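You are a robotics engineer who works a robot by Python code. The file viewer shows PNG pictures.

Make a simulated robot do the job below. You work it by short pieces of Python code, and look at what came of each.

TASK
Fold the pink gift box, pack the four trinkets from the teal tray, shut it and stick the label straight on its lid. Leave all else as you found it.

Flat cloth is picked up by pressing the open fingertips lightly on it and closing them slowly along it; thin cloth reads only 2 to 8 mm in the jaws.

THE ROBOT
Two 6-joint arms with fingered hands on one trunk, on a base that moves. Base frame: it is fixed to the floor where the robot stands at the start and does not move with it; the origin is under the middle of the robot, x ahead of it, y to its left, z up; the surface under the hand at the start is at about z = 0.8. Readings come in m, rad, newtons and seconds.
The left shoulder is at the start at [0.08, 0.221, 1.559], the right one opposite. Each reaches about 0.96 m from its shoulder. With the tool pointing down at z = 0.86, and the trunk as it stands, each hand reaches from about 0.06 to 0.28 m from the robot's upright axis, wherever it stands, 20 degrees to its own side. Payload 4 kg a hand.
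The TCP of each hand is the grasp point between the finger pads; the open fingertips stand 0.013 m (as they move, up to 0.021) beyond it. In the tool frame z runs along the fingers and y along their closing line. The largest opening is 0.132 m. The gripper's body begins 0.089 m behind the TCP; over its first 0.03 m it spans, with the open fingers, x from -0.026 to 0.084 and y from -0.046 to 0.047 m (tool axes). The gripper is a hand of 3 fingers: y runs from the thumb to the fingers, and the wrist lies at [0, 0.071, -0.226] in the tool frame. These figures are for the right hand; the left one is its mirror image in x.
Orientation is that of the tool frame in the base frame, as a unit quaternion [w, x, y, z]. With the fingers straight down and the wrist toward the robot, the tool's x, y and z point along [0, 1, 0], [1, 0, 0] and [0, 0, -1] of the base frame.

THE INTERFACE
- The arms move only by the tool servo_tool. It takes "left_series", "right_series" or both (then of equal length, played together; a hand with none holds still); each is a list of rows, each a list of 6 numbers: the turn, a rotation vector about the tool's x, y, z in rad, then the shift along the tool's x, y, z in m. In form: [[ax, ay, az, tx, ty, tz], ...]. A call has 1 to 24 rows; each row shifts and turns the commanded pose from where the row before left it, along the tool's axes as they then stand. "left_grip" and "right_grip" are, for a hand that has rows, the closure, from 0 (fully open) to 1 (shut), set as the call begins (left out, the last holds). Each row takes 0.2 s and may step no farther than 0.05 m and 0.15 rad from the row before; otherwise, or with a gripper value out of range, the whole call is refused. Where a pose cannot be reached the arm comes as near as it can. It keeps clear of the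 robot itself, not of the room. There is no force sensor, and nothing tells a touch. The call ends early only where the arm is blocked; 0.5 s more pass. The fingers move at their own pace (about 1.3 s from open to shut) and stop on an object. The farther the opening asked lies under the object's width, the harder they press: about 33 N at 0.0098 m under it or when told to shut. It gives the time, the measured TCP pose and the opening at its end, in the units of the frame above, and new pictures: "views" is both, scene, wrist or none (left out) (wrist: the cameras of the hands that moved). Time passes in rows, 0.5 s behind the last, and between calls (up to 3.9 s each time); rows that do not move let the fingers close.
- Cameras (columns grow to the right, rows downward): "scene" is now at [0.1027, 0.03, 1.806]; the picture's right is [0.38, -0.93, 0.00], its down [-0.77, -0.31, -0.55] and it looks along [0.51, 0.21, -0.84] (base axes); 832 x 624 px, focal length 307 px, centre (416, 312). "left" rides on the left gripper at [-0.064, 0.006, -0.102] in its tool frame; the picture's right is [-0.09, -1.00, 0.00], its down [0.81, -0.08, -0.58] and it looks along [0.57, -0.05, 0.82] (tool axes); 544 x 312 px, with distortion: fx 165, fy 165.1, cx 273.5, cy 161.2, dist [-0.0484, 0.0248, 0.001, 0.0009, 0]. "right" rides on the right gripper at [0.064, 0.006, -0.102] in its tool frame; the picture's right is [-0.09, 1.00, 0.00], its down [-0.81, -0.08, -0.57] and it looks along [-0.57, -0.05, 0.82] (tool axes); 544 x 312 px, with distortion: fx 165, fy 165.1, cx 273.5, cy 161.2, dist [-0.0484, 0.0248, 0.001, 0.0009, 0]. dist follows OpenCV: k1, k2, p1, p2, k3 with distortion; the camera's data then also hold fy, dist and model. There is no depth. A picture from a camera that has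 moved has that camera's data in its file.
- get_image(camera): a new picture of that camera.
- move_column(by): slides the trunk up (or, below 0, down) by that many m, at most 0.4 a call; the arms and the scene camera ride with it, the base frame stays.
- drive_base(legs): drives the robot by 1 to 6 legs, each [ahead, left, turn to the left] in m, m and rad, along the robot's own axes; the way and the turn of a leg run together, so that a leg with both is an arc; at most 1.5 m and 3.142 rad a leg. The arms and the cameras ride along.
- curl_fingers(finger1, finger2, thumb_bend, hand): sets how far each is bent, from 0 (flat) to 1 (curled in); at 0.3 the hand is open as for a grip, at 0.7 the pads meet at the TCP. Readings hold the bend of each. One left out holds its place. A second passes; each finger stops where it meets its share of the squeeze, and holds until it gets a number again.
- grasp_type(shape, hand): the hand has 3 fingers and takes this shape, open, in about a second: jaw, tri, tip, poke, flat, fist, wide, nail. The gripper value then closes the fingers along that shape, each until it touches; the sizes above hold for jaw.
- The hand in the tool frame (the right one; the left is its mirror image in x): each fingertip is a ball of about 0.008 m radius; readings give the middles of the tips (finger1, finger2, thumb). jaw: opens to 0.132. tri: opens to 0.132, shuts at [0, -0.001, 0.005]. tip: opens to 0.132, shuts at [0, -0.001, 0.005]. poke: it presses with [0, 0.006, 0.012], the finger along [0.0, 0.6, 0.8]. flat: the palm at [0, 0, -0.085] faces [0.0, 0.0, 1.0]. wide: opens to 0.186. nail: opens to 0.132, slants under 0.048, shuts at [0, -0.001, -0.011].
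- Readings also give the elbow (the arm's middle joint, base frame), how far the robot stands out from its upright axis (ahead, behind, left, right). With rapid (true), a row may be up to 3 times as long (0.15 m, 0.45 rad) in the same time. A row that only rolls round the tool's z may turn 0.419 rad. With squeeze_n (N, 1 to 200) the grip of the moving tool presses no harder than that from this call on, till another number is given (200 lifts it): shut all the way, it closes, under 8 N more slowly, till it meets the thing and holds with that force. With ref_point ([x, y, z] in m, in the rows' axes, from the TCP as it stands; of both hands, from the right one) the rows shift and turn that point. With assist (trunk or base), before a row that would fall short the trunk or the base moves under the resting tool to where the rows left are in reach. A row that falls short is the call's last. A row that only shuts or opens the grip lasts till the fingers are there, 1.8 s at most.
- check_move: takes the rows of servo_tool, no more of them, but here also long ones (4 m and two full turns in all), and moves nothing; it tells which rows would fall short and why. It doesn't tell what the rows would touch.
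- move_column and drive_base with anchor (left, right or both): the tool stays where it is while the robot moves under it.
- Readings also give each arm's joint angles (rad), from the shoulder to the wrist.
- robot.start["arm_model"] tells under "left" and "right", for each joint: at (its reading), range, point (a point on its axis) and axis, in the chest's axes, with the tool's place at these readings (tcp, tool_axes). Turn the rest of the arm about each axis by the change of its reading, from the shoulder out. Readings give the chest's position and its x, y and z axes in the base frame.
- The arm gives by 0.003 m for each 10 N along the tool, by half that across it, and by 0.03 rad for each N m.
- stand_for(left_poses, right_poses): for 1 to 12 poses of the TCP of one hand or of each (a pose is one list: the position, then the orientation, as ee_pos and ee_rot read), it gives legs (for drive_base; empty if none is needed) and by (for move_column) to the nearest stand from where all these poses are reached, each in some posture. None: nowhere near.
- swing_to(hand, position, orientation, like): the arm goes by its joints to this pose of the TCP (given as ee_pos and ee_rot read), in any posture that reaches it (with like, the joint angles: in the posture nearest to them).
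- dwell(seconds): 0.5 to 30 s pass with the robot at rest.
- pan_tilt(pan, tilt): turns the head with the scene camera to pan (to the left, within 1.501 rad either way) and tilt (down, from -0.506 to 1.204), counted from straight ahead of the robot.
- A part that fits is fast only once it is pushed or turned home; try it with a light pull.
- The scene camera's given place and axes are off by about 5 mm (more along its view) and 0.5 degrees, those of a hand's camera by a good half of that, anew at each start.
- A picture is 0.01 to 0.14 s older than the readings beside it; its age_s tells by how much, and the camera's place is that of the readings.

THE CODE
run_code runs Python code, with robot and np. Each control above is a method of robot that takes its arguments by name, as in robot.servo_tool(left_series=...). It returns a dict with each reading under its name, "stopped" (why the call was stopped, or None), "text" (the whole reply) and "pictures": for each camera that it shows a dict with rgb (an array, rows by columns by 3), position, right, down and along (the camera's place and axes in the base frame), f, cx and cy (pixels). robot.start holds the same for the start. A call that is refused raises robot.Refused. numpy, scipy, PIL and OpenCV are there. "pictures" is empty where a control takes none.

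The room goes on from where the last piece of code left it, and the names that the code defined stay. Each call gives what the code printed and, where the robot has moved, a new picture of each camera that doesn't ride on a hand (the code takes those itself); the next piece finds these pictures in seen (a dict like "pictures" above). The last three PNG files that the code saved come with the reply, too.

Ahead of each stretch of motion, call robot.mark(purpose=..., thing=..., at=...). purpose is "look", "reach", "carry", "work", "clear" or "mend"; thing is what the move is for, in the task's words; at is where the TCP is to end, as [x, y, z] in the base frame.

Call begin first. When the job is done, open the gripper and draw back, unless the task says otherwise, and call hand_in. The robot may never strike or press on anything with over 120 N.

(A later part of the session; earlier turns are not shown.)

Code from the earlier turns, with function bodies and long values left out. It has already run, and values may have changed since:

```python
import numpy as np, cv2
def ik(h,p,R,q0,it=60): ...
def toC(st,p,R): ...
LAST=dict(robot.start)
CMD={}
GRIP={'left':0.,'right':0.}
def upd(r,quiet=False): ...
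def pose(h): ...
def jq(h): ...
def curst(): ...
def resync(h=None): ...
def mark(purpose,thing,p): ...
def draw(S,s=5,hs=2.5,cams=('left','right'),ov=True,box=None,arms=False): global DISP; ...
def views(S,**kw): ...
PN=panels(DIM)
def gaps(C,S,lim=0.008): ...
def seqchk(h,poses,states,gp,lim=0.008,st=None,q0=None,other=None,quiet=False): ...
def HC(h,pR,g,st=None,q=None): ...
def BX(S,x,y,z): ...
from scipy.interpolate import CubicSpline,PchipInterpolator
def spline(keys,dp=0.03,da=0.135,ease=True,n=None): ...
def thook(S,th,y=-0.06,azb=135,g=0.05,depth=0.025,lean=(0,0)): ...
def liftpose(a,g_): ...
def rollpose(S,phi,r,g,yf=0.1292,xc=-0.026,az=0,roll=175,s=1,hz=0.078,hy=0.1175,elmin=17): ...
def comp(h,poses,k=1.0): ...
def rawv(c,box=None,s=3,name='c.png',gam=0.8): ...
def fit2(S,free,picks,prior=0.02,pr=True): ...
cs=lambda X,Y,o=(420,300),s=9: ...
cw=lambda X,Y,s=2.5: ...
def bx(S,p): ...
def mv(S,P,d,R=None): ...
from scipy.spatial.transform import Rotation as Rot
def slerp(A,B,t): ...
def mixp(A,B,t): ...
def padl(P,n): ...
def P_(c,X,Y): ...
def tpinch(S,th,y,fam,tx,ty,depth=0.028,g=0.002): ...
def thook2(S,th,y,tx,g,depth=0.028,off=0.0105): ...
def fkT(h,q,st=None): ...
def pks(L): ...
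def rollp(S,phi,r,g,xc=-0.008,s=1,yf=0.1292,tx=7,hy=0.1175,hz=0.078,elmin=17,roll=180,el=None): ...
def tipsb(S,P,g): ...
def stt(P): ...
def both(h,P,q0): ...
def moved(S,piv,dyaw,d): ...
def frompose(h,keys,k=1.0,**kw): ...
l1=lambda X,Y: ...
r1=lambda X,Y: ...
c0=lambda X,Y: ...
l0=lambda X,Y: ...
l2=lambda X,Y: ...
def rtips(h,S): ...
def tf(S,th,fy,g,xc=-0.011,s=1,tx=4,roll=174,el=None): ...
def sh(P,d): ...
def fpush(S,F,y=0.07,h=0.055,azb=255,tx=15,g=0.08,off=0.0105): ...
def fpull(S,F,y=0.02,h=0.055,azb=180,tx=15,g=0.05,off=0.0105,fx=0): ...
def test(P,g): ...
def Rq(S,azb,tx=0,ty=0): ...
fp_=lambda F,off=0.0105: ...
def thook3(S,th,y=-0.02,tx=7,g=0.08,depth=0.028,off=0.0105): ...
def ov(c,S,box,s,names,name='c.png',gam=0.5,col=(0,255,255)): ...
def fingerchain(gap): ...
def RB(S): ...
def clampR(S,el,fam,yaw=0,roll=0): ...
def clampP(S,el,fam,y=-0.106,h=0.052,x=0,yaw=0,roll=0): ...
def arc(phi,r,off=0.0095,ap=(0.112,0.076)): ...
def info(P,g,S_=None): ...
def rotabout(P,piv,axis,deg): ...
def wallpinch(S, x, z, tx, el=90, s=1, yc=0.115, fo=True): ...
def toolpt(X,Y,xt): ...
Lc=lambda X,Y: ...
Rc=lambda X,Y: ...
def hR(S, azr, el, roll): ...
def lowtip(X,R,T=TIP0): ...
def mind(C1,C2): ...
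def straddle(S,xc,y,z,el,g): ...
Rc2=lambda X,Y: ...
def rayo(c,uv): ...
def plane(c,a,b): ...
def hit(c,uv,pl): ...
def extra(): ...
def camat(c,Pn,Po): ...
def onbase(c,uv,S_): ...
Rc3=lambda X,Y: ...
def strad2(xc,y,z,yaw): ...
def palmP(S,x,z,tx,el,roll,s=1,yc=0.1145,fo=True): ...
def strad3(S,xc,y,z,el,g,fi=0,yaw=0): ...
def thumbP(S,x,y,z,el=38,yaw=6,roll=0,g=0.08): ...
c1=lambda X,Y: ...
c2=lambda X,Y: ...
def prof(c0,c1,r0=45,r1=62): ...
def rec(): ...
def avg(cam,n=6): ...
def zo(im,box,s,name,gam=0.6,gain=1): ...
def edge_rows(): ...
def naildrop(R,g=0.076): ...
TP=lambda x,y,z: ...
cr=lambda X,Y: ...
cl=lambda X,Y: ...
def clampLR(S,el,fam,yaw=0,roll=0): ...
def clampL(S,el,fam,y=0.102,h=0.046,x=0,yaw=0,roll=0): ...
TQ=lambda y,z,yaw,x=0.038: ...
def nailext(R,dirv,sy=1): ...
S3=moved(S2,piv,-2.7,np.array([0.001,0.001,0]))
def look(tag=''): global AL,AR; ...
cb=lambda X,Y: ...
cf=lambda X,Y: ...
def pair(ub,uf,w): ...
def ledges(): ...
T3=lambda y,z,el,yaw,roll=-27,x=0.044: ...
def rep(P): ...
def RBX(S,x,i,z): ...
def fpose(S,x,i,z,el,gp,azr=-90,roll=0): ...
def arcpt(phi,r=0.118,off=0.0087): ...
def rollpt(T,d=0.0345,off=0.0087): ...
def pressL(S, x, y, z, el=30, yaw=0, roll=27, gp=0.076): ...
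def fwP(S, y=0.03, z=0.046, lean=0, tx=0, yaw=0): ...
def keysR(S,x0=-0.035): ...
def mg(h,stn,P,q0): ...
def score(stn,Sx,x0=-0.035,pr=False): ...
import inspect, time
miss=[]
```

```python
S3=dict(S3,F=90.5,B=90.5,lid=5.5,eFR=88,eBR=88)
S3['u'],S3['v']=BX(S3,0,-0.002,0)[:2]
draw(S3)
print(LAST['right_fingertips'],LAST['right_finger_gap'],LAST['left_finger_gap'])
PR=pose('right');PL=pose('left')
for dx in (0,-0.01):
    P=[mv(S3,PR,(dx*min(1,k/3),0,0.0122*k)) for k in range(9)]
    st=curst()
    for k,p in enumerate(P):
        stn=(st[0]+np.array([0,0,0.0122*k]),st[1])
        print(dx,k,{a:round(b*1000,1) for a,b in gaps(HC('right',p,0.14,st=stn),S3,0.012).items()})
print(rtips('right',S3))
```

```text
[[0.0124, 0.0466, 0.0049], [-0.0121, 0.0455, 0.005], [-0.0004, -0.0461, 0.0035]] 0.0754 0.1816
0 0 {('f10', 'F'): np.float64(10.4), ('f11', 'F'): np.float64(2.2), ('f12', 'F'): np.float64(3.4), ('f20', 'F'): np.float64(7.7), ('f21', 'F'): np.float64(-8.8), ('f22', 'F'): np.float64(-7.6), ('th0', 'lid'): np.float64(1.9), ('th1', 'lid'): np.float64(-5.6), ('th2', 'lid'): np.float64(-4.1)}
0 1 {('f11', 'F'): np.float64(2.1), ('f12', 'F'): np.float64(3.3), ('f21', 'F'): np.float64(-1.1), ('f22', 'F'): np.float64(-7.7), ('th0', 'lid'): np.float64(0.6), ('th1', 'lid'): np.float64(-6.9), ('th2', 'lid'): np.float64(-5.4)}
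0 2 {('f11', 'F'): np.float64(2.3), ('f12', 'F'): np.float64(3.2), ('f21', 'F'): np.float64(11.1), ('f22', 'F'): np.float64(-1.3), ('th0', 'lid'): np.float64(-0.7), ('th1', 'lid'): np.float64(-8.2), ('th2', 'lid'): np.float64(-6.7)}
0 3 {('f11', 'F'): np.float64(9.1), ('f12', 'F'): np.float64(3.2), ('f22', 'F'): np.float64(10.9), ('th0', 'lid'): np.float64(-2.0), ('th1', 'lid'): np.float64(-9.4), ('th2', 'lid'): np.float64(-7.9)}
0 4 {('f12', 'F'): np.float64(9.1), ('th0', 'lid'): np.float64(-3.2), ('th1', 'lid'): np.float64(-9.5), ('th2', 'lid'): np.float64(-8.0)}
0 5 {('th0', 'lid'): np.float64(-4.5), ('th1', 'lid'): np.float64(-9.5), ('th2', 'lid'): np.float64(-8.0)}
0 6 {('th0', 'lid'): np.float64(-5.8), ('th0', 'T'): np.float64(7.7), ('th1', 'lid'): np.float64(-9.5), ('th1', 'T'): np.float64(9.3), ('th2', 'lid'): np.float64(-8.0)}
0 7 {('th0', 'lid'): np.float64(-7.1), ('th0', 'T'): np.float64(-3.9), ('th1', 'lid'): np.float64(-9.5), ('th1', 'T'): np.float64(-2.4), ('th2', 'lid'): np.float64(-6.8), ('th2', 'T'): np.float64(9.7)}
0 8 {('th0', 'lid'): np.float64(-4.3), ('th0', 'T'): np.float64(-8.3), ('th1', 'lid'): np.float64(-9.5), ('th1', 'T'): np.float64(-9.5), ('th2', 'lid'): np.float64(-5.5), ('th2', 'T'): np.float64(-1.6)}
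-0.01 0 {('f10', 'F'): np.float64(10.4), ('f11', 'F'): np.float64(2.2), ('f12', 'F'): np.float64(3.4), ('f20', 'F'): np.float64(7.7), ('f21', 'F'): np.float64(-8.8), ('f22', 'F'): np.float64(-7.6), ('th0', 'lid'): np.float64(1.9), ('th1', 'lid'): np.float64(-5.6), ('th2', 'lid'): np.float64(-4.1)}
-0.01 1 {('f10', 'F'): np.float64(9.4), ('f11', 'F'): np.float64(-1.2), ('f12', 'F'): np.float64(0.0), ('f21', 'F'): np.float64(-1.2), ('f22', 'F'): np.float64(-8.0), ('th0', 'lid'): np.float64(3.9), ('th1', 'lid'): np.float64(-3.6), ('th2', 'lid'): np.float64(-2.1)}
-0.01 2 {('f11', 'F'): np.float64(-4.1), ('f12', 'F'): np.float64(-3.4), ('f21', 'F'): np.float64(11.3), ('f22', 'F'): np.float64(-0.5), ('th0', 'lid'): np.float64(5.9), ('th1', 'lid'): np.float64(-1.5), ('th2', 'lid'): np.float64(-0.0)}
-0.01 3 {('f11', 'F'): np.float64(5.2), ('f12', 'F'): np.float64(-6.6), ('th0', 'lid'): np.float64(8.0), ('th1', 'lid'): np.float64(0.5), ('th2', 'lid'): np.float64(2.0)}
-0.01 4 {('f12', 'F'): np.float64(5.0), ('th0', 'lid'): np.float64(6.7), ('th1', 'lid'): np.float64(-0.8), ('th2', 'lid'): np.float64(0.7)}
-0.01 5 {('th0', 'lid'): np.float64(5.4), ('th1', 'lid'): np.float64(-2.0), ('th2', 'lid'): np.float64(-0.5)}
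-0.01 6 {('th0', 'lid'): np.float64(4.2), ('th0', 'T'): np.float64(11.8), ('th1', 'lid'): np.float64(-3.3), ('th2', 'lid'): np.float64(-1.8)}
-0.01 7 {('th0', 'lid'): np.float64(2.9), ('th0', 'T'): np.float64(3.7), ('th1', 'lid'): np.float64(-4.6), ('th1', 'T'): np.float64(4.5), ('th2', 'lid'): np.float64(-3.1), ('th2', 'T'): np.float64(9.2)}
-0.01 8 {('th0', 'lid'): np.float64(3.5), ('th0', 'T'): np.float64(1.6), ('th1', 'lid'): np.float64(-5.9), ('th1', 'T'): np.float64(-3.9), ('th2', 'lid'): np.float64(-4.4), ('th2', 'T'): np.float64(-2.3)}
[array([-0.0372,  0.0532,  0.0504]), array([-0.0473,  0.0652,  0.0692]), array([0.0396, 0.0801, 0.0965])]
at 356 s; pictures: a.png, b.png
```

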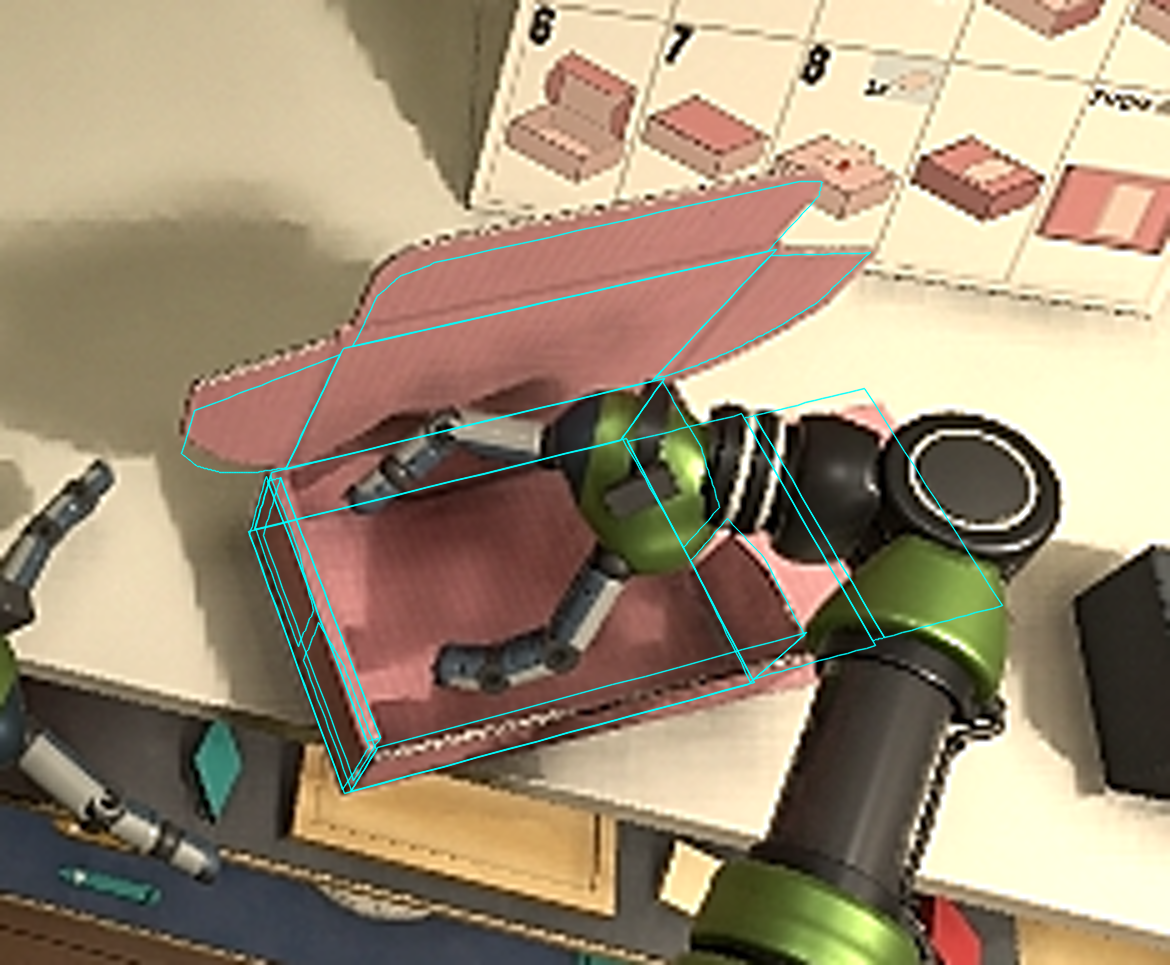

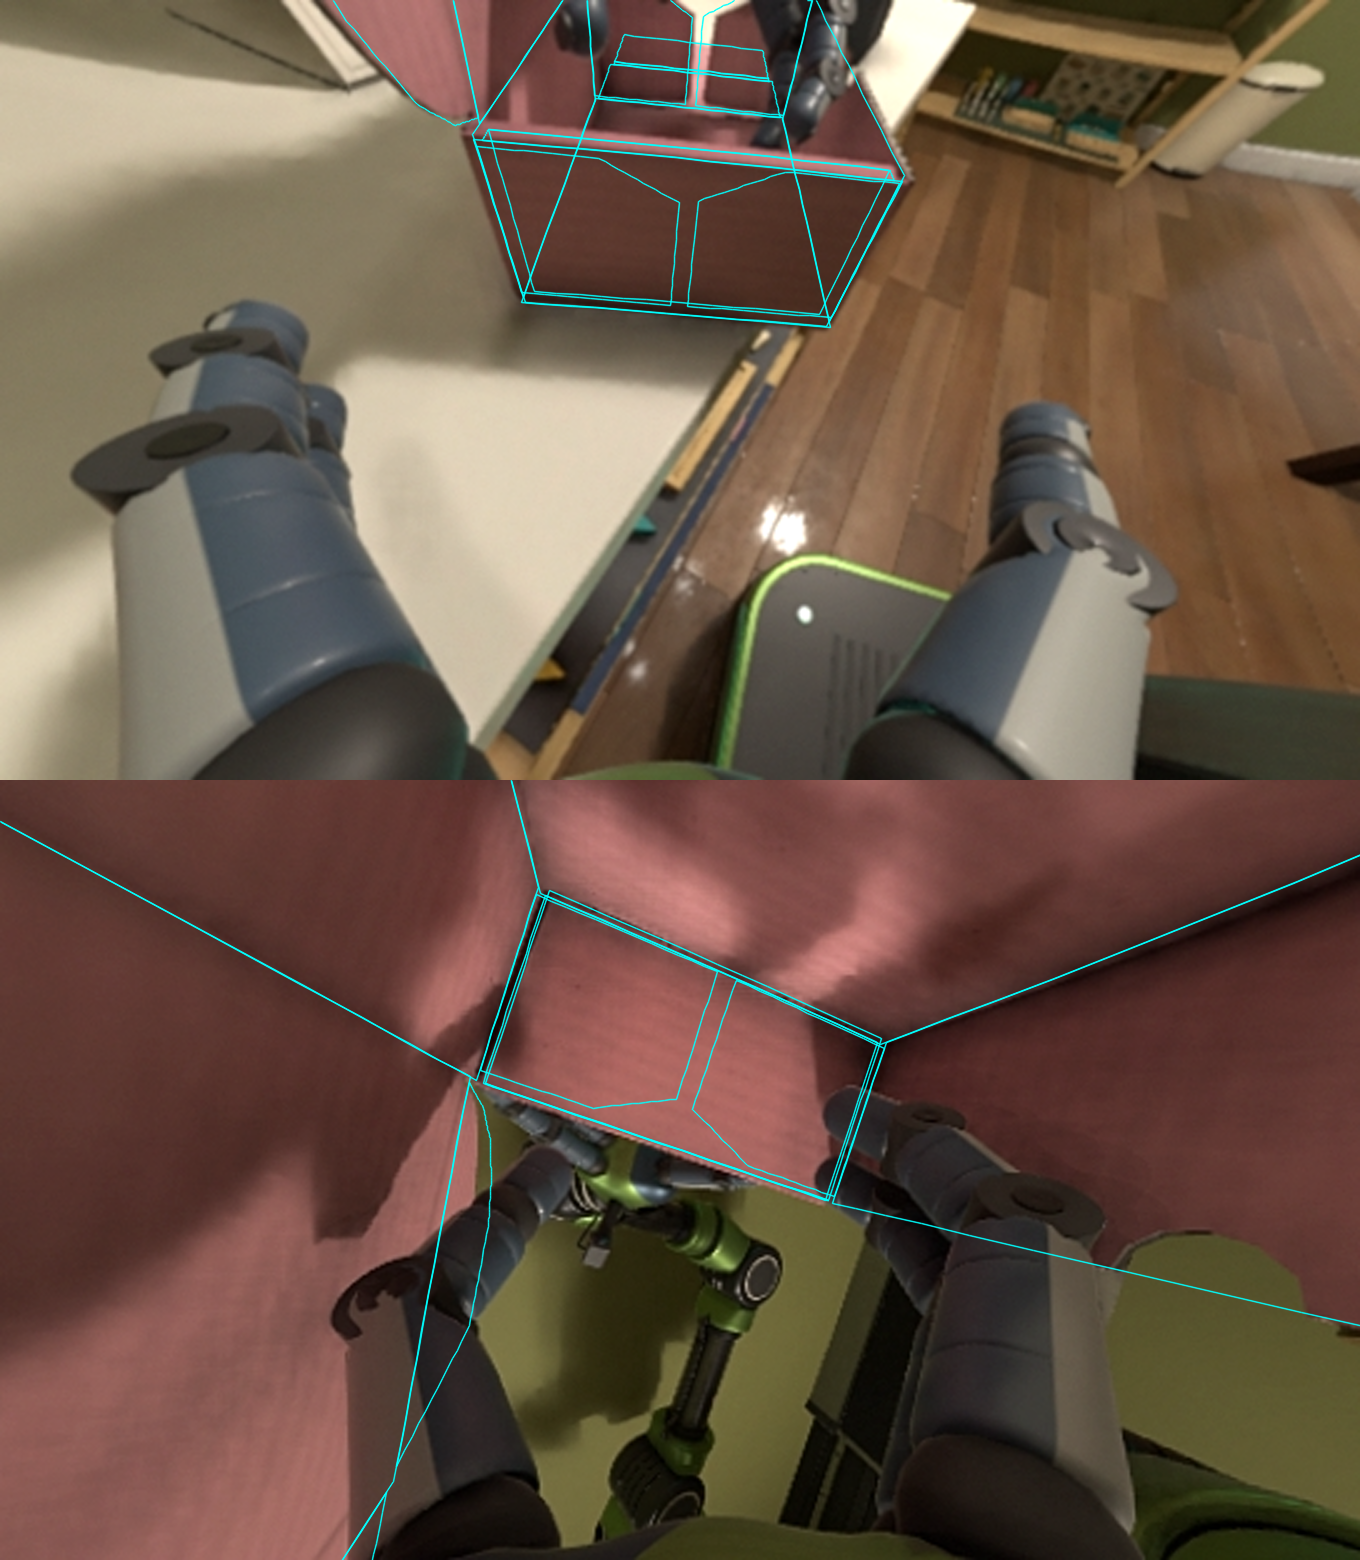

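```python
S3=dict(S3,F=90,B=89.5,lid=5.5)
S3['u'],S3['v']=BX(S3,0,0.001,0)[:2]
st=curst()
for k in range(9):
    p=mv(S3,PR,(0,0,0.0122*k));stn=(st[0]+np.array([0,0,0.0122*k]),st[1])
    print(k,{a:round(float(b)*1000,1) for a,b in gaps(HC('right',p,0.076,st=stn),S3,0.015).items()})
stn=(st[0]+np.array([0,0,0.097]),st[1])
SB=dict(S3,u=0.63,v=0.335,yaw=-22.)
print(score(stn,SB,pr=True))
print(mg('left',stn,wallpinch(S3,-0.015,0.042,11,85),[-0.5,-0.07,1.89,0.31,-0.94,2.4]), jq('left'))
print(GRIP)
# camera position for left in the pinch
Pw=wallpinch(S3,-0.015,0.042,11,85)
print(bx(S3,Pw[0]+Pw[1]@np.array([-0.064,0.006,-0.102])), {a:round(float(b)*1000,1) for a,b in gaps(HC('left',Pw,0.045,st=stn),S3,0.02).items()})
```

```text
0 {('f21', 'F'): 12.1, ('f22', 'F'): 13.6, ('th0', 'lid'): 12.1, ('th1', 'lid'): 13.6}
1 {('th0', 'lid'): 11.0, ('th1', 'lid'): 12.5}
2 {('th0', 'lid'): 10.0, ('th1', 'lid'): 11.5}
3 {('th0', 'lid'): 8.9, ('th1', 'lid'): 10.4}
4 {('th0', 'lid'): 7.8, ('th1', 'lid'): 9.3, ('th2', 'lid'): 14.8}
5 {('th0', 'lid'): 6.8, ('th1', 'lid'): 8.3, ('th2', 'lid'): 13.7}
6 {('th0', 'lid'): 5.7, ('th1', 'lid'): 7.2, ('th2', 'lid'): 12.7}
7 {('th0', 'lid'): 4.6, ('th0', 'T'): 7.1, ('th1', 'lid'): 6.1, ('th1', 'T'): 8.6, ('th2', 'lid'): 11.6}
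8 {('th0', 'lid'): 3.9, ('th0', 'T'): 3.6, ('th1', 'lid'): 5.4, ('th1', 'T'): 5.1, ('th2', 'lid'): 10.5}
2 [ 1.06 -0.23  1.68  0.58 -1.7  -1.97] 0.3
1 [ 1.41 -0.13  1.38  0.64 -1.77 -2.26] 0.23
0 [ 1.52  0.22  0.48  0.62 -1.4  -2.63] 0.35
3 [ 0.58 -0.29  1.95  0.05 -1.66 -1.53] 0.35
4 [ 0.4  -0.27  1.96 -0.17 -1.72 -1.37] 0.28
5 [ 0.21 -0.23  1.89 -0.43 -1.83 -1.23] 0.18
[-0.48  0.26  1.28  0.81 -1.51  1.31] [-0.67  0.37  0.76  1.75 -0.92  2.01]
(0.18, 0.49, 0.73)
(0.4780669191216447, array([-0.8749, -0.0063,  1.6094,  0.2516, -0.8309,  2.5239])) [-0.209 -0.152  1.672  1.255 -1.819  0.119]
{'left': 0.021505376344086002, 'right': 0.5913978494623656}
[0.0278 0.1302 0.1574] {('f12', 'eFL'): 19.2, ('f12', 'SL'): 15.6, ('f22', 'eFL'): 19.2, ('f22', 'SL'): 15.6, ('th2', 'IL'): 16.2, ('cam', 'dL'): 20.0}
at 356 s; pictures: none, as the robot has not moved
```

```python
def GW(g): return float(np.clip(1-g/0.186,0,1))
def roll(P,deg): return (P[0],P[1]@Rot.from_euler('z',deg,degrees=True).as_matrix())
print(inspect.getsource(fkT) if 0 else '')
q=jq('right')
for d in (0,-0.5,-1,-1.5,-2,-3):
    qq=q.copy();qq[5]+=d;p,R=fkT('right',qq)[:2];print(d,np.round(bx(S3,p),3),np.round(RB(S3).T@R[:,0],2),np.round(RB(S3).T@R[:,1],2),np.round(RB(S3).T@R[:,2],2))
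q=jq('left')
print('L',np.round(RB(S3).T@PL[1],2));print(np.round(RB(S3).T@Pw[1],2))
Ppre=fpose(SB,-0.035,-0.19,-0.048,0,0.02,azr=-100)
print(Ppre, mg('right',stn,Ppre,[1.52,0.22,0.48,0.62,-1.4,-2.63]))
```

```text
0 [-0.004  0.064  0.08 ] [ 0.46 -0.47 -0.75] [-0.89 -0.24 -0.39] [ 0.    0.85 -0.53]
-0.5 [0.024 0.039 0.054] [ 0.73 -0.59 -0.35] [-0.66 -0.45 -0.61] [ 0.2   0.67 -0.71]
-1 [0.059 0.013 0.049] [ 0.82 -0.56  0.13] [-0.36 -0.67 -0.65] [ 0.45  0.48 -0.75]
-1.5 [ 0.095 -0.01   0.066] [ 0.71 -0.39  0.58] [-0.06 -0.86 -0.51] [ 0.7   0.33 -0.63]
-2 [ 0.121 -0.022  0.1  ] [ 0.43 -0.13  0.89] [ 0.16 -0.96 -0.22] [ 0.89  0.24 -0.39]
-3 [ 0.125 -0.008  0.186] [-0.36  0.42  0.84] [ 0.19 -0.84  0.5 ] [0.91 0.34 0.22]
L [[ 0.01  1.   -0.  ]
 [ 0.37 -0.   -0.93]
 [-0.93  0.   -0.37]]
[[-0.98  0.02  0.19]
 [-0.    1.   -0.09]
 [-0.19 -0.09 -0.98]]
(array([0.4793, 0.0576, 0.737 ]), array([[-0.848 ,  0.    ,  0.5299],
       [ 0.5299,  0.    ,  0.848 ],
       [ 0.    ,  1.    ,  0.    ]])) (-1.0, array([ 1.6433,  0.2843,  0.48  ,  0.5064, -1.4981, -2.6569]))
at 356 s; pictures: none, as the robot has not moved
```

```python
am=robot.start['arm_model']
print(am['right'].keys() if isinstance(am['right'],dict) else type(am['right']))
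try:
    for j in am['right']['joints']: print(j)
except Exception as e: print(am['right'])
for i in (-0.118,-0.15,-0.17,-0.19):
  for z in (-0.03,-0.048):
    P=fpose(SB,-0.035,i,z,0,0.02,azr=-100)
    print(i,z,np.round(P[0],3),[ (np.round(q,2)) for q in [ik('right',*toC(stn,*P),np.array([1.4,-0.1,1.2,0.62,-1.6,-2.4]))[0]]],ik('right',*toC(stn,*P),np.array([1.4,-0.1,1.2,0.62,-1.6,-2.4]))[1])
```

```text
dict_keys(['at', 'range', 'point', 'axis', 'slides', 'tcp', 'tool_axes'])
{'at': [-0.48311, 0.77964, 0.0, 0.6271, 0.33755, -2.02074, 0.53372], 'range': [[-1.8675, 1.8675], [-1.15192, 2.16421], [0.0, 0.0], [0.03491, 2.56563], [-2.86234, 2.86234], [-2.00713, 2.00713], [-3.00197, 3.00197]], 'point': [[0.0749, -0.2234, 0.1036], [0.0752, -0.2233, 0.0], [0.1455, -0.1864, -0.0797], [0.3333, -0.0879, -0.239], [0.4236, -0.0405, -0.294], [0.6269, 0.0662, -0.3312], [0.5822, 0.0663, -0.385]], 'axis': [[0.0031, 0.0016, -1.0], [0.4646, -0.8855, 0.0], [0.0, 0.0, 0.0], [0.4646, -0.8855, 0.0], [0.8741, 0.4586, -0.1599], [0.3915, -0.8602, -0.3268], [-0.639, 0.0014, -0.7692]], 'slides': [False, False, False, False, False, False, False], 'tcp': [0.5573, 0.0666, -0.5571], 'tool_axes': [[-0.0001, 1.0, 0.002], [1.0, 0.0001, 0.005], [0.005, 0.002, -1.0]]}
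-0.118 -0.03 [0.506 0.124 0.755] [array([ 1.52,  0.19,  0.56,  0.62, -1.44, -2.6 ])] 1.7340054771181525e-06
-0.118 -0.048 [0.506 0.124 0.737] [array([ 1.52,  0.37,  0.15,  0.64, -1.26, -2.74])] 0.00829602877865089
-0.15 -0.03 [0.494 0.095 0.755] [array([ 1.58,  0.37,  0.24,  0.59, -1.35, -2.71])] 0.0008085038242126115
-0.15 -0.048 [0.494 0.095 0.737] [array([ 1.58,  0.28,  0.4 ,  0.56, -1.41, -2.67])] 0.02029550417884706
-0.17 -0.03 [0.487 0.076 0.755] [array([ 1.61,  0.57, -0.14,  0.58, -1.2 , -2.82])] 0.008405940356578745
-0.17 -0.048 [0.487 0.076 0.737] [array([ 1.61,  0.3 ,  0.4 ,  0.54, -1.44, -2.67])] 0.02794157538727251
-0.19 -0.03 [0.479 0.058 0.755] [array([ 1.64,  0.33,  0.4 ,  0.52, -1.47, -2.68])] 0.020584378218986253
-0.19 -0.048 [0.479 0.058 0.737] [array([ 1.64,  0.32,  0.4 ,  0.51, -1.46, -2.68])] 0.03606481765097042
at 356 s; pictures: none, as the robot has not moved
```

```python
for dz in (0,0.03,0.05,0.07,0.097):
    s_=(st[0]+np.array([0,0,dz]),st[1])
    K=keysR(SB)
    pre=fpose(SB,-0.035,-0.175,-0.042,0,0.02,azr=-110)
    o=[]
    q=[1.4,-0.1,1.2,0.62,-1.6,-2.4]
    for P in [pre]+K:
        m,qq=mg('right',s_,P,q); o.append((round(m,2),round(float(qq[4]),2)))
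        if m>0:q=qq
    print(dz,o,'L',round(mg('left',s_,wallpinch(S3,-0.015,0.042,11,85),[-0.87,0,1.6,0.25,-0.83,2.5])[0],2),round(mg('left',s_,sh(wallpinch(S3,-0.015,0.042,11,85),(0,0,0.065)),[-0.87,0,1.6,0.25,-0.83,2.5])[0],2),score(s_,SB))
```

```text
0 [(0.16, -1.76), (0.22, -1.78), (0.01, -2.0), (0.07, -1.93), (0.06, -1.95), (-0.01, -2.01), (-0.08, -2.09)] L 0.4 0.36 (-0.08, 0.3, 0.53)
0.03 [(0.16, -1.67), (0.31, -1.7), (0.07, -1.93), (0.14, -1.86), (0.15, -1.86), (0.09, -1.92), (-0.0, -2.01)] L 0.42 0.38 (-0.0, 0.36, 0.65)
0.05 [(0.16, -1.6), (0.35, -1.63), (0.12, -1.89), (0.19, -1.82), (0.21, -1.8), (0.15, -1.86), (0.05, -1.96)] L 0.44 0.39 (0.05, 0.4, 0.74)
0.07 [(0.16, -1.5), (0.35, -1.55), (0.17, -1.84), (0.24, -1.77), (0.27, -1.74), (0.21, -1.8), (0.11, -1.9)] L 0.45 0.4 (0.11, 0.44, 0.84)
0.097 [(-1.0, -1.45), (0.35, -1.4), (0.23, -1.77), (0.3, -1.7), (0.35, -1.66), (0.28, -1.72), (0.18, -1.83)] L 0.48 0.42 (0.18, 0.49, 0.73)
at 356 s; pictures: none, as the robot has not moved
```

```python
mark('clear','pink gift box',PR[0]+np.array([0,0,0.07]))
upd(robot.move_column(by=0.07)); resync(); extra()
print(curst()[0],pose('left')[0],pose('right')[0],jq('left'),jq('right'))
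views(S3)
```

```text
['t: 357.2'] None
[0.1708 0.4302 1.4389] [0.5517 0.4537 0.9218] [0.6148 0.3378 0.9528] [-0.209 -0.154  1.677  1.257 -1.819  0.122] [ 0.538 -0.026  1.66   1.419 -1.745  2.475]
at 357 s; pictures: scene, a.png, b.png
```

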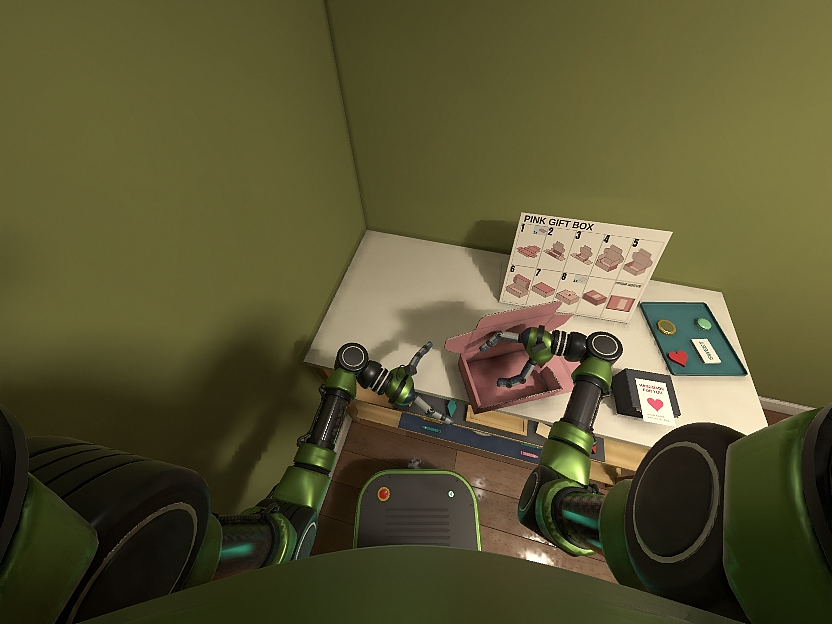

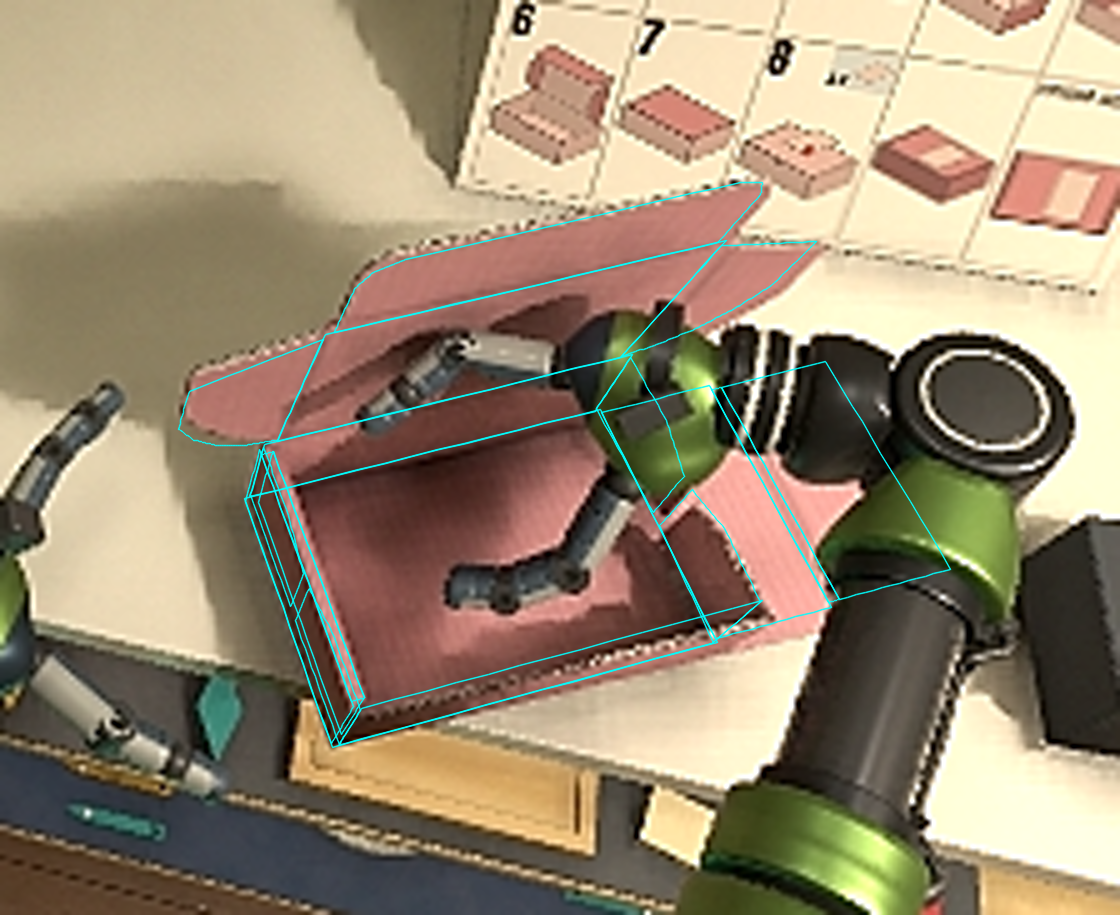

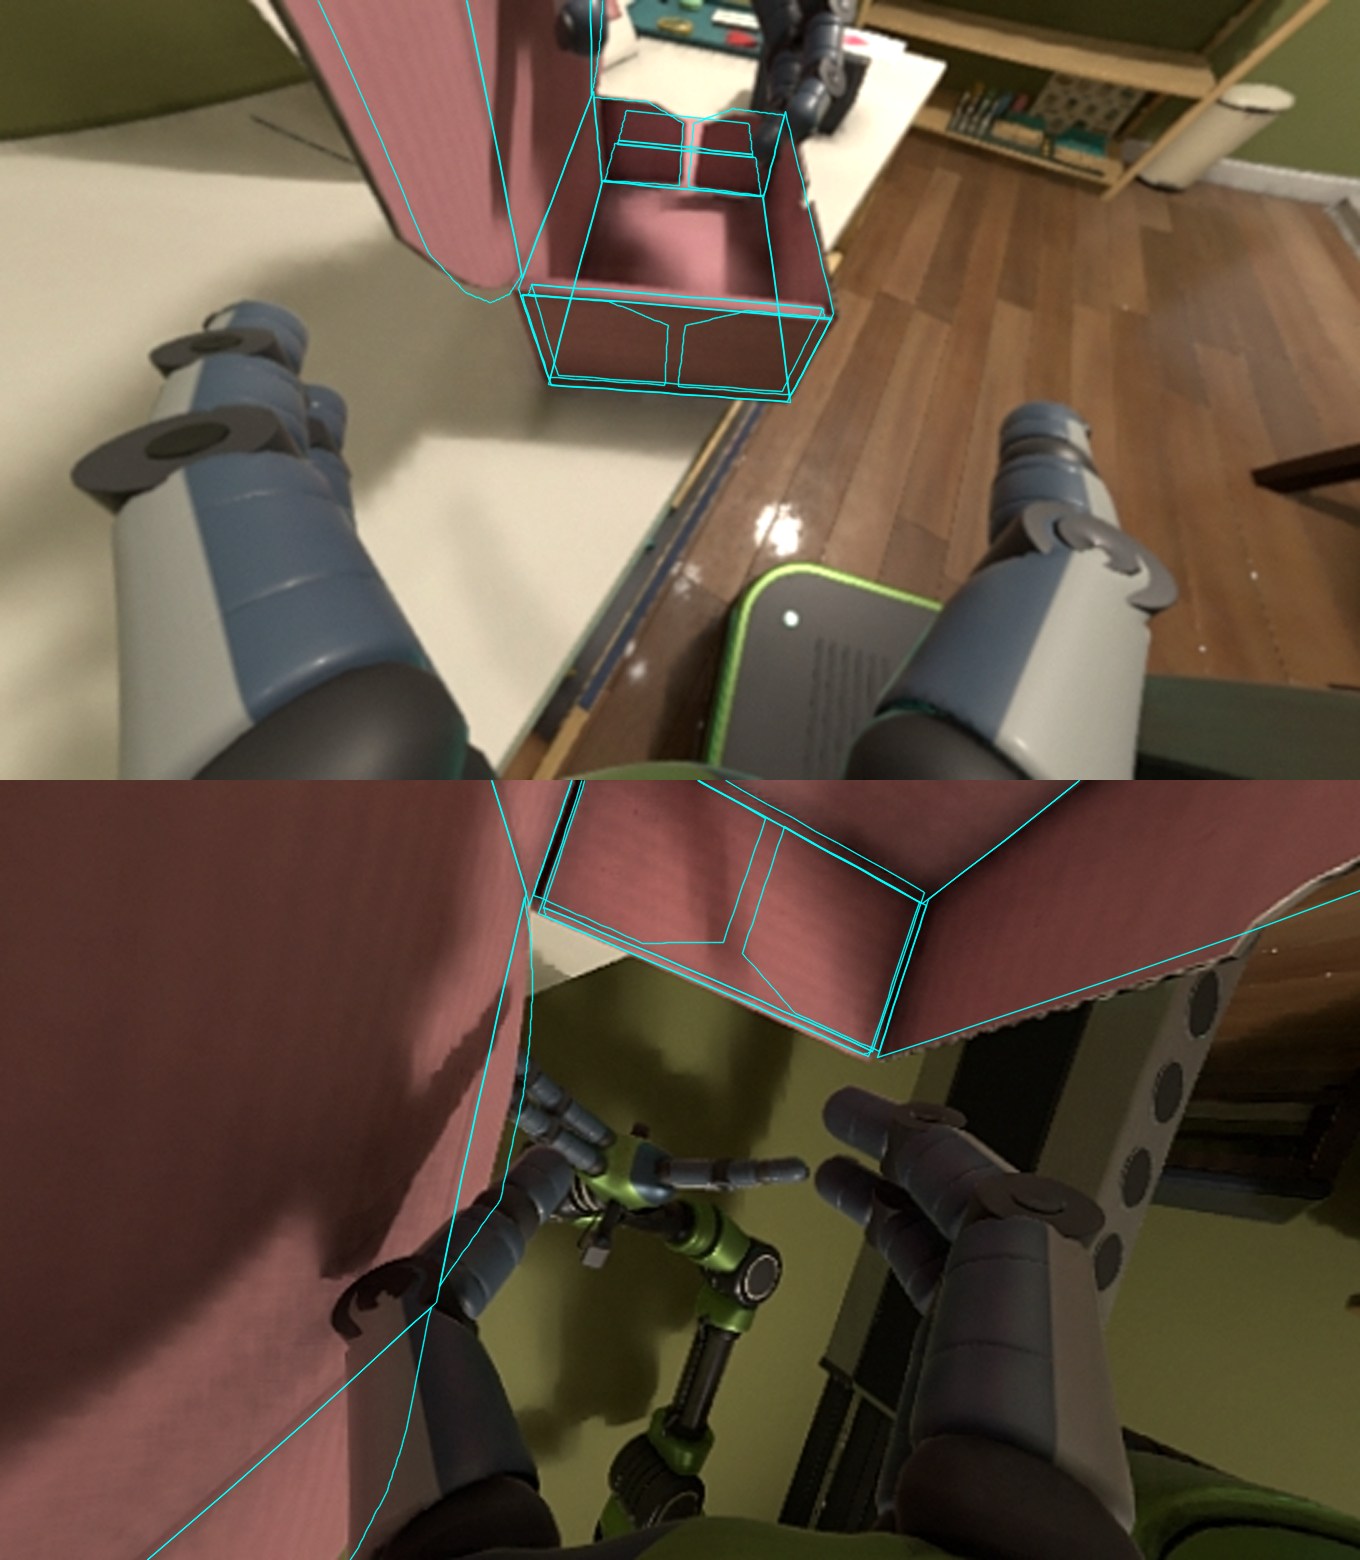

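```python
S3=dict(S3,lid=4.5,F=89.5,B=89.5)
S3['u'],S3['v']=BX(S3,0,-0.0015,0)[:2]
st=curst()
SB=dict(S3,u=0.63,v=0.335,yaw=-22.)
Ppre=fpose(SB,-0.035,-0.175,-0.042,0,0.02,azr=-110)
qpre=mg('right',st,Ppre,[1.4,-0.1,1.2,0.62,-1.6,-2.4])[1]; print(qpre)
def jspline(h,qs,st=None,da=0.135,dp=0.04,n=None):
    qs=np.array(qs);t=np.r_[0,np.cumsum(np.abs(np.diff(qs,axis=0)).max(1))]
    f=PchipInterpolator(t,qs) if len(qs)>2 else (lambda x: qs[0]+(qs[1]-qs[0])*(np.array(x)/t[1])[:,None])
    tt=np.linspace(0,t[-1],200);Q=f(tt);P=[fkT(h,q,st)[:2] for q in Q]
    RR=Rot.from_matrix([p[1] for p in P]);PP=np.array([p[0] for p in P])
    s=np.r_[0,np.cumsum(np.maximum(np.linalg.norm(np.diff(PP,axis=0),axis=1)/dp,(RR[1:]*RR[:-1].inv()).magnitude()/da))]
    m=n or int(np.ceil(s[-1]+0.9));w=np.ones(m);w[0]=0.6;w[-1]=0.5
    ts=np.interp(np.cumsum(w)/w.sum()*s[-1],s,tt)
    return [tuple(fkT(h,q,st)[:2]) for q in f(ts)]
qa=jq('right')
PR=pose('right')
qb=mg('right',st,mv(S3,PR,(-0.075,-0.05,0.015)),qa)[1]; print(qb)
qb2=qb.copy(); qb2[5]-=0.25
for qc in ([0.45,0.15,1.75,1.0,-1.55,0.6],[0.5,0.25,1.7,1.0,-1.5,0.6],[0.7,0.25,1.7,1.0,-1.55,0.6]):
  for qd in ([1.1,0.2,1.45,0.8,-1.55,-1.6],):
    PP=jspline('right',[qa,qb2,qc,qd,qpre],st)
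    print(qc,len(PP));print([tuple(np.round(p[0],2).tolist()) for p in PP[::3]])
    seqchk('right',PP,[S3]*len(PP),[0.05]*3+[0.02]*(len(PP)-3),0.03)
```

```text
[ 1.7004  0.1901  0.6213  0.609  -1.4957 -2.5689]
[ 0.7718 -0.038   1.7135  1.439  -1.9828  2.4839]
[0.45, 0.15, 1.75, 1.0, -1.55, 0.6] 41
[(0.61, 0.31, 0.95), (0.6, 0.25, 0.95), (0.67, 0.25, 0.94), (0.74, 0.25, 0.95), (0.81, 0.26, 0.97), (0.86, 0.26, 1.01), (0.88, 0.26, 1.04), (0.89, 0.23, 1.06), (0.88, 0.17, 1.06), (0.83, 0.08, 1.03), (0.75, 0.01, 0.97), (0.67, -0.02, 0.89), (0.58, -0.0, 0.81), (0.5, 0.06, 0.75)]
right 41 rows; ikerr 0.0001 margin [0.17 1.11 0.59 1.42 0.02 0.43] max step 0.20 other (9,) q end [ 1.7   0.19  0.62  0.61 -1.5  -2.57]
    ('th0', 'lid') rows 7-13 min -11.0 mm at 10
    ('th1', 'lid') rows 7-11 min -9.5 mm at 9
    ('th2', 'lid') rows 7-10 min -6.8 mm at 9
    ('cam', 'lid') rows 7-11 min 18.0 mm at 9
    ('cam', 'T') rows 7-23 min -5.8 mm at 11
    ('cam', 'dR') rows 7-11 min 17.1 mm at 8
    ('f11', 'lid') rows 8-11 min 2.8 mm at 10
    ('f11', 'dR') rows 8-12 min -9.5 mm at 10
    ('f12', 'lid') rows 8-11 min -8.0 mm at 9
    ('f12', 'dR') rows 8-11 min -0.6 mm at 10
    ('th0', 'T') rows 8-21 min -11.0 mm at 11
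    ('th1', 'T') rows 8-11 min 8.0 mm at 9
    ('f10', 'lid') rows 9-12 min 13.4 mm at 11
    ('f10', 'dR') rows 9-12 min -10.5 mm at 11
    ('f21', 'lid') rows 9-12 min -0.9 mm at 10
    ('f21', 'dR') rows 9-13 min -9.5 mm at 11
    ('f22', 'lid') rows 9-12 min -8.0 mm at 10
    ('f22', 'dR') rows 9-12 min -0.7 mm at 10
    ('palm', 'lid') rows 9-22 min 2.1 mm at 12
    ('palm', 'T') rows 9-22 min -27.0 mm at 12
    ('body', 'lid') rows 9-21 min 4.5 mm at 12
    ('body', 'T') rows 9-22 min -37.8 mm at 13
    ('body', 'dR') rows 9-19 min 11.1 mm at 12
    ('f10', 'T') rows 10-13 min 16.9 mm at 11
    ('f20', 'lid') rows 10-14 min 8.0 mm at 12
    ('f20', 'dR') rows 10-14 min -11.0 mm at 12
    ('palm', 'dR') rows 10-23 min 7.8 mm at 12
    ('f20', 'T') rows 11-15 min 11.9 mm at 12
    ('neck', 'T') rows 11-21 min -13.7 mm at 16
    ('th0', 'dR') rows 24-24 min 26.8 mm at 24
    ('th0', 'disp') rows 31-35 min -11.0 mm at 33
    ('th1', 'disp') rows 31-36 min -9.5 mm at 33
    ('th2', 'disp') rows 31-36 min -8.0 mm at 33
    ('palm', 'disp') rows 32-35 min -20.6 mm at 33
    ('body', 'disp') rows 32-35 min -9.9 mm at 33
    ('cam', 'disp') rows 32-34 min 14.0 mm at 33
    ('f12', 'disp') rows 33-36 min -8.0 mm at 34
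    ('f22', 'disp') rows 33-37 min -8.0 mm at 35
    ('neck', 'disp') rows 33-34 min 22.0 mm at 33
    ('f10', 'disp') rows 34-35 min 6.4 mm at 35
    ('f11', 'disp') rows 34-36 min -9.5 mm at 35
    ('f20', 'disp') rows 34-36 min -2.2 mm at 35
    ('f21', 'disp') rows 34-37 min -9.5 mm at 35
    ('th0', 'table') rows 34-37 min -18.8 mm at 35
    ('th1', 'table') rows 34-37 min -25.0 mm at 36
    ('th2', 'table') rows 34-38 min -28.2 mm at 36
    ('palm', 'table') rows 34-36 min 5.4 mm at 35
    ('body', 'table') rows 35-36 min 17.1 mm at 35
    ('f11', 'table') rows 36-37 min 17.3 mm at 37
    ('f12', 'table') rows 36-38 min -2.3 mm at 37
    ('f22', 'table') rows 36-38 min -6.5 mm at 37
    ('f21', 'table') rows 37-38 min 8.8 mm at 37
[0.5, 0.25, 1.7, 1.0, -1.5, 0.6] 41
[(0.61, 0.31, 0.95), (0.61, 0.25, 0.95), (0.68, 0.24, 0.94), (0.77, 0.23, 0.96), (0.85, 0.22, 1.0), (0.9, 0.22, 1.05), (0.92, 0.22, 1.07), (0.92, 0.2, 1.08), (0.89, 0.15, 1.07), (0.83, 0.08, 1.03), (0.75, 0.01, 0.97), (0.67, -0.01, 0.89), (0.58, -0.0, 0.81), (0.5, 0.06, 0.75)]
right 41 rows; ikerr 0.0001 margin [0.17 1.11 0.59 1.42 0.02 0.43] max step 0.20 other (9,) q end [ 1.7   0.19  0.62  0.61 -1.5  -2.57]
    ('f12', 'lid') rows 7-9 min 4.2 mm at 8
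    ('th0', 'lid') rows 7-11 min -10.0 mm at 9
    ('th0', 'T') rows 7-12 min -11.0 mm at 9
    ('th1', 'lid') rows 7-10 min -5.6 mm at 9
    ('th1', 'T') rows 7-10 min -3.3 mm at 9
    ('th2', 'lid') rows 7-10 min -4.3 mm at 8
    ('cam', 'dR') rows 7-7 min 24.8 mm at 7
    ('f11', 'lid') rows 8-9 min 20.9 mm at 9
    ('f11', 'dR') rows 8-11 min -9.5 mm at 10
    ('f12', 'dR') rows 8-10 min -8.0 mm at 9
    ('f22', 'lid') rows 8-10 min -2.8 mm at 9
    ('f22', 'dR') rows 8-11 min -8.0 mm at 10
    ('th0', 'dR') rows 8-11 min 16.6 mm at 10
    ('th2', 'dR') rows 8-10 min 19.1 mm at 9
    ('palm', 'T') rows 8-14 min -12.5 mm at 11
    ('body', 'T') rows 8-16 min -1.6 mm at 11
    ('f10', 'dR') rows 9-11 min -9.1 mm at 10
    ('f21', 'lid') rows 9-10 min 18.0 mm at 9
    ('f21', 'dR') rows 9-12 min -9.5 mm at 10
    ('th1', 'dR') rows 9-10 min 21.1 mm at 9
    ('palm', 'lid') rows 9-11 min 20.1 mm at 10
    ('palm', 'dR') rows 9-11 min 25.6 mm at 10
    ('body', 'lid') rows 9-11 min 24.0 mm at 10
    ('f20', 'dR') rows 10-12 min -7.4 mm at 11
    ('body', 'dR') rows 10-10 min 28.6 mm at 10
    ('cam', 'T') rows 10-10 min 29.6 mm at 10
    ('th0', 'disp') rows 31-35 min -11.0 mm at 33
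    ('th1', 'disp') rows 31-36 min -9.5 mm at 33
    ('th2', 'disp') rows 31-36 min -8.0 mm at 33
    ('palm', 'disp') rows 32-35 min -19.8 mm at 33
    ('body', 'disp') rows 32-35 min -9.3 mm at 33
    ('f12', 'disp') rows 33-36 min -8.0 mm at 35
    ('f22', 'disp') rows 33-37 min -8.0 mm at 35
    ('cam', 'disp') rows 33-34 min 14.1 mm at 33
    ('neck', 'disp') rows 33-34 min 22.1 mm at 33
    ('f10', 'disp') rows 34-35 min 5.8 mm at 35
    ('f11', 'disp') rows 34-36 min -9.5 mm at 35
    ('f20', 'disp') rows 34-36 min -1.9 mm at 35
    ('f21', 'disp') rows 34-37 min -9.5 mm at 35
    ('th0', 'table') rows 34-37 min -18.3 mm at 35
    ('th1', 'table') rows 34-37 min -26.0 mm at 36
    ('th2', 'table') rows 34-38 min -27.8 mm at 36
    ('palm', 'table') rows 34-36 min 5.2 mm at 35
    ('body', 'table') rows 35-36 min 17.0 mm at 35
    ('f11', 'table') rows 36-37 min 16.9 mm at 37
    ('f12', 'table') rows 36-38 min -2.9 mm at 37
    ('f22', 'table') rows 36-38 min -6.2 mm at 37
    ('f21', 'table') rows 37-38 min 9.0 mm at 37
[0.7, 0.25, 1.7, 1.0, -1.55, 0.6] 41
[(0.61, 0.31, 0.95), (0.61, 0.25, 0.95), (0.68, 0.22, 0.94), (0.76, 0.18, 0.96), (0.83, 0.14, 1.0), (0.89, 0.11, 1.04), (0.9, 0.11, 1.07), (0.9, 0.1, 1.08), (0.88, 0.08, 1.07), (0.83, 0.05, 1.03), (0.75, 0.02, 0.97), (0.67, -0.01, 0.88), (0.58, 0.0, 0.81), (0.5, 0.06, 0.75)]
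right 41 rows; ikerr 0.0001 margin [0.17 1.11 0.59 1.42 0.02 0.43] max step 0.20 other (9,) q end [ 1.7   0.19  0.62  0.61 -1.5  -2.57]
    ('f12', 'dR') rows 8-10 min 2.9 mm at 10
    ('th0', 'lid') rows 8-11 min 7.6 mm at 9
    ('th0', 'T') rows 8-10 min 9.6 mm at 9
    ('th0', 'dR') rows 8-11 min 4.7 mm at 10
    ('th1', 'lid') rows 8-10 min 4.2 mm at 9
    ('th1', 'T') rows 8-10 min 11.1 mm at 9
    ('th1', 'dR') rows 8-12 min -9.5 mm at 10
    ('th2', 'lid') rows 8-10 min 5.7 mm at 9
    ('th2', 'dR') rows 8-12 min -5.3 mm at 10
    ('f11', 'dR') rows 9-10 min 19.5 mm at 10
    ('f22', 'dR') rows 9-11 min 6.8 mm at 10
    ('f21', 'dR') rows 10-11 min 25.5 mm at 10
    ('th0', 'disp') rows 31-35 min -11.0 mm at 32
    ('th1', 'disp') rows 31-36 min -9.5 mm at 32
    ('th2', 'disp') rows 31-36 min -8.0 mm at 33
    ('palm', 'disp') rows 32-35 min -21.3 mm at 33
    ('body', 'disp') rows 32-35 min -11.5 mm at 34
    ('cam', 'disp') rows 32-34 min 11.2 mm at 33
    ('f12', 'disp') rows 33-36 min -8.0 mm at 35
    ('f22', 'disp') rows 33-37 min -8.0 mm at 35
    ('neck', 'disp') rows 33-34 min 18.8 mm at 33
    ('f10', 'disp') rows 34-35 min 3.1 mm at 35
    ('f11', 'disp') rows 34-36 min -9.5 mm at 35
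    ('f20', 'disp') rows 34-36 min -3.6 mm at 35
    ('f21', 'disp') rows 34-37 min -9.5 mm at 35
    ('th0', 'table') rows 34-37 min -19.2 mm at 35
    ('th1', 'table') rows 34-37 min -27.9 mm at 36
    ('th2', 'table') rows 34-38 min -29.1 mm at 36
    ('palm', 'table') rows 34-36 min 2.6 mm at 35
    ('body', 'table') rows 35-36 min 14.6 mm at 35
    ('f11', 'table') rows 36-37 min 15.6 mm at 37
    ('f12', 'table') rows 36-38 min -4.2 mm at 37
    ('f22', 'table') rows 36-38 min -6.6 mm at 37
    ('f21', 'table') rows 37-38 min 8.4 mm at 37
at 357 s; pictures: none, as the robot has not moved
```

```python
S0=dict(S3,yaw=0.)
def HT(p,az,el,ro): return (np.array(p,float),hR(S0,az,el,ro))
print(Rot.from_matrix(HT(PR[0],-62,32,243)[1].T@PR[1]).magnitude())
def pathmargin(h,P,q0,st):
    q=np.array(q0);m=9;mx=0
    for p in P:
        mm,qq=mg(h,st,p,q);m=min(m,mm);mx=max(mx,np.abs(qq-q).max());q=qq
        if mm<0: break
    return round(m,2),round(float(mx),2),np.round(q,2)
def mkR_(az1,el1,az2,el2,p1,p2):
    return [(PR[0],CMD['right'][1]),HT(mv(S3,PR,(-0.04,-0.045,0.012))[0],-66,40,228),HT(p1,az1,el1,165),HT((np.array(p1)+p2)/2,(az1+az2)/2,(el1+el2)/2,105),HT(p2,az2,el2,45),HT((0.485,0.075,0.80),-128,14,8),Ppre]
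res=[]
for az1 in (-80,-110):
  for el1 in (50,65):
    for az2 in (-120,):
      for el2 in (35,50):
        for p1,p2 in (((0.58,0.20,0.97),(0.50,0.10,0.89)),((0.60,0.16,0.96),(0.52,0.08,0.90))):
            P=spline(mkR_(az1,el1,az2,el2,p1,p2),dp=0.04,da=0.145)
            print(az1,el1,az2,el2,p1,len(P),pathmargin('right',P,qa,st))
```

```text
0.003542376727787503
-80 50 -120 35 (0.58, 0.2, 0.97) 29 (-0.08, 0.11, array([ 0.74, -0.01,  1.75,  1.48, -2.08,  2.08]))
-80 50 -120 35 (0.6, 0.16, 0.96) 29 (-0.09, 0.12, array([ 0.76,  0.02,  1.71,  1.47, -2.1 ,  2.07]))
-80 50 -120 50 (0.58, 0.2, 0.97) 29 (-0.08, 0.12, array([ 0.74, -0.01,  1.75,  1.48, -2.09,  2.07]))
-80 50 -120 50 (0.6, 0.16, 0.96) 29 (-0.0, 0.12, array([ 0.72, -0.01,  1.73,  1.46, -2.01,  2.18]))
-80 65 -120 35 (0.58, 0.2, 0.97) 29 (-0.07, 0.11, array([ 0.72, -0.01,  1.78,  1.44, -2.08,  2.09]))
-80 65 -120 35 (0.6, 0.16, 0.96) 29 (-0.09, 0.12, array([ 0.74,  0.02,  1.74,  1.43, -2.1 ,  2.08]))
-80 65 -120 50 (0.58, 0.2, 0.97) 29 (-0.07, 0.11, array([ 0.73, -0.01,  1.78,  1.44, -2.08,  2.09]))
-80 65 -120 50 (0.6, 0.16, 0.96) 29 (-0.0, 0.12, array([ 0.71, -0.01,  1.74,  1.45, -2.01,  2.19]))
-110 50 -120 35 (0.58, 0.2, 0.97) 29 (-0.03, 0.13, array([ 0.79, -0.06,  1.82,  1.46, -2.04,  2.06]))
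-110 50 -120 35 (0.6, 0.16, 0.96) 29 (-0.05, 0.14, array([ 0.81, -0.02,  1.77,  1.46, -2.06,  2.04]))
-110 50 -120 50 (0.58, 0.2, 0.97) 30 (-0.03, 0.13, array([ 0.79, -0.06,  1.82,  1.46, -2.03,  2.06]))
-110 50 -120 50 (0.6, 0.16, 0.96) 30 (-0.05, 0.14, array([ 0.81, -0.02,  1.77,  1.46, -2.06,  2.04]))
-110 65 -120 35 (0.58, 0.2, 0.97) 30 (-0.03, 0.11, array([ 0.75, -0.05,  1.84,  1.41, -2.04,  2.09]))
-110 65 -120 35 (0.6, 0.16, 0.96) 30 (-0.05, 0.12, array([ 0.78, -0.02,  1.8 ,  1.41, -2.06,  2.07]))
-110 65 -120 50 (0.58, 0.2, 0.97) 30 (-0.03, 0.11, array([ 0.76, -0.05,  1.85,  1.41, -2.04,  2.08]))
-110 65 -120 50 (0.6, 0.16, 0.96) 30 (-0.05, 0.12, array([ 0.78, -0.02,  1.8 ,  1.4 , -2.06,  2.06]))
at 357 s; pictures: none, as the robot has not moved
```

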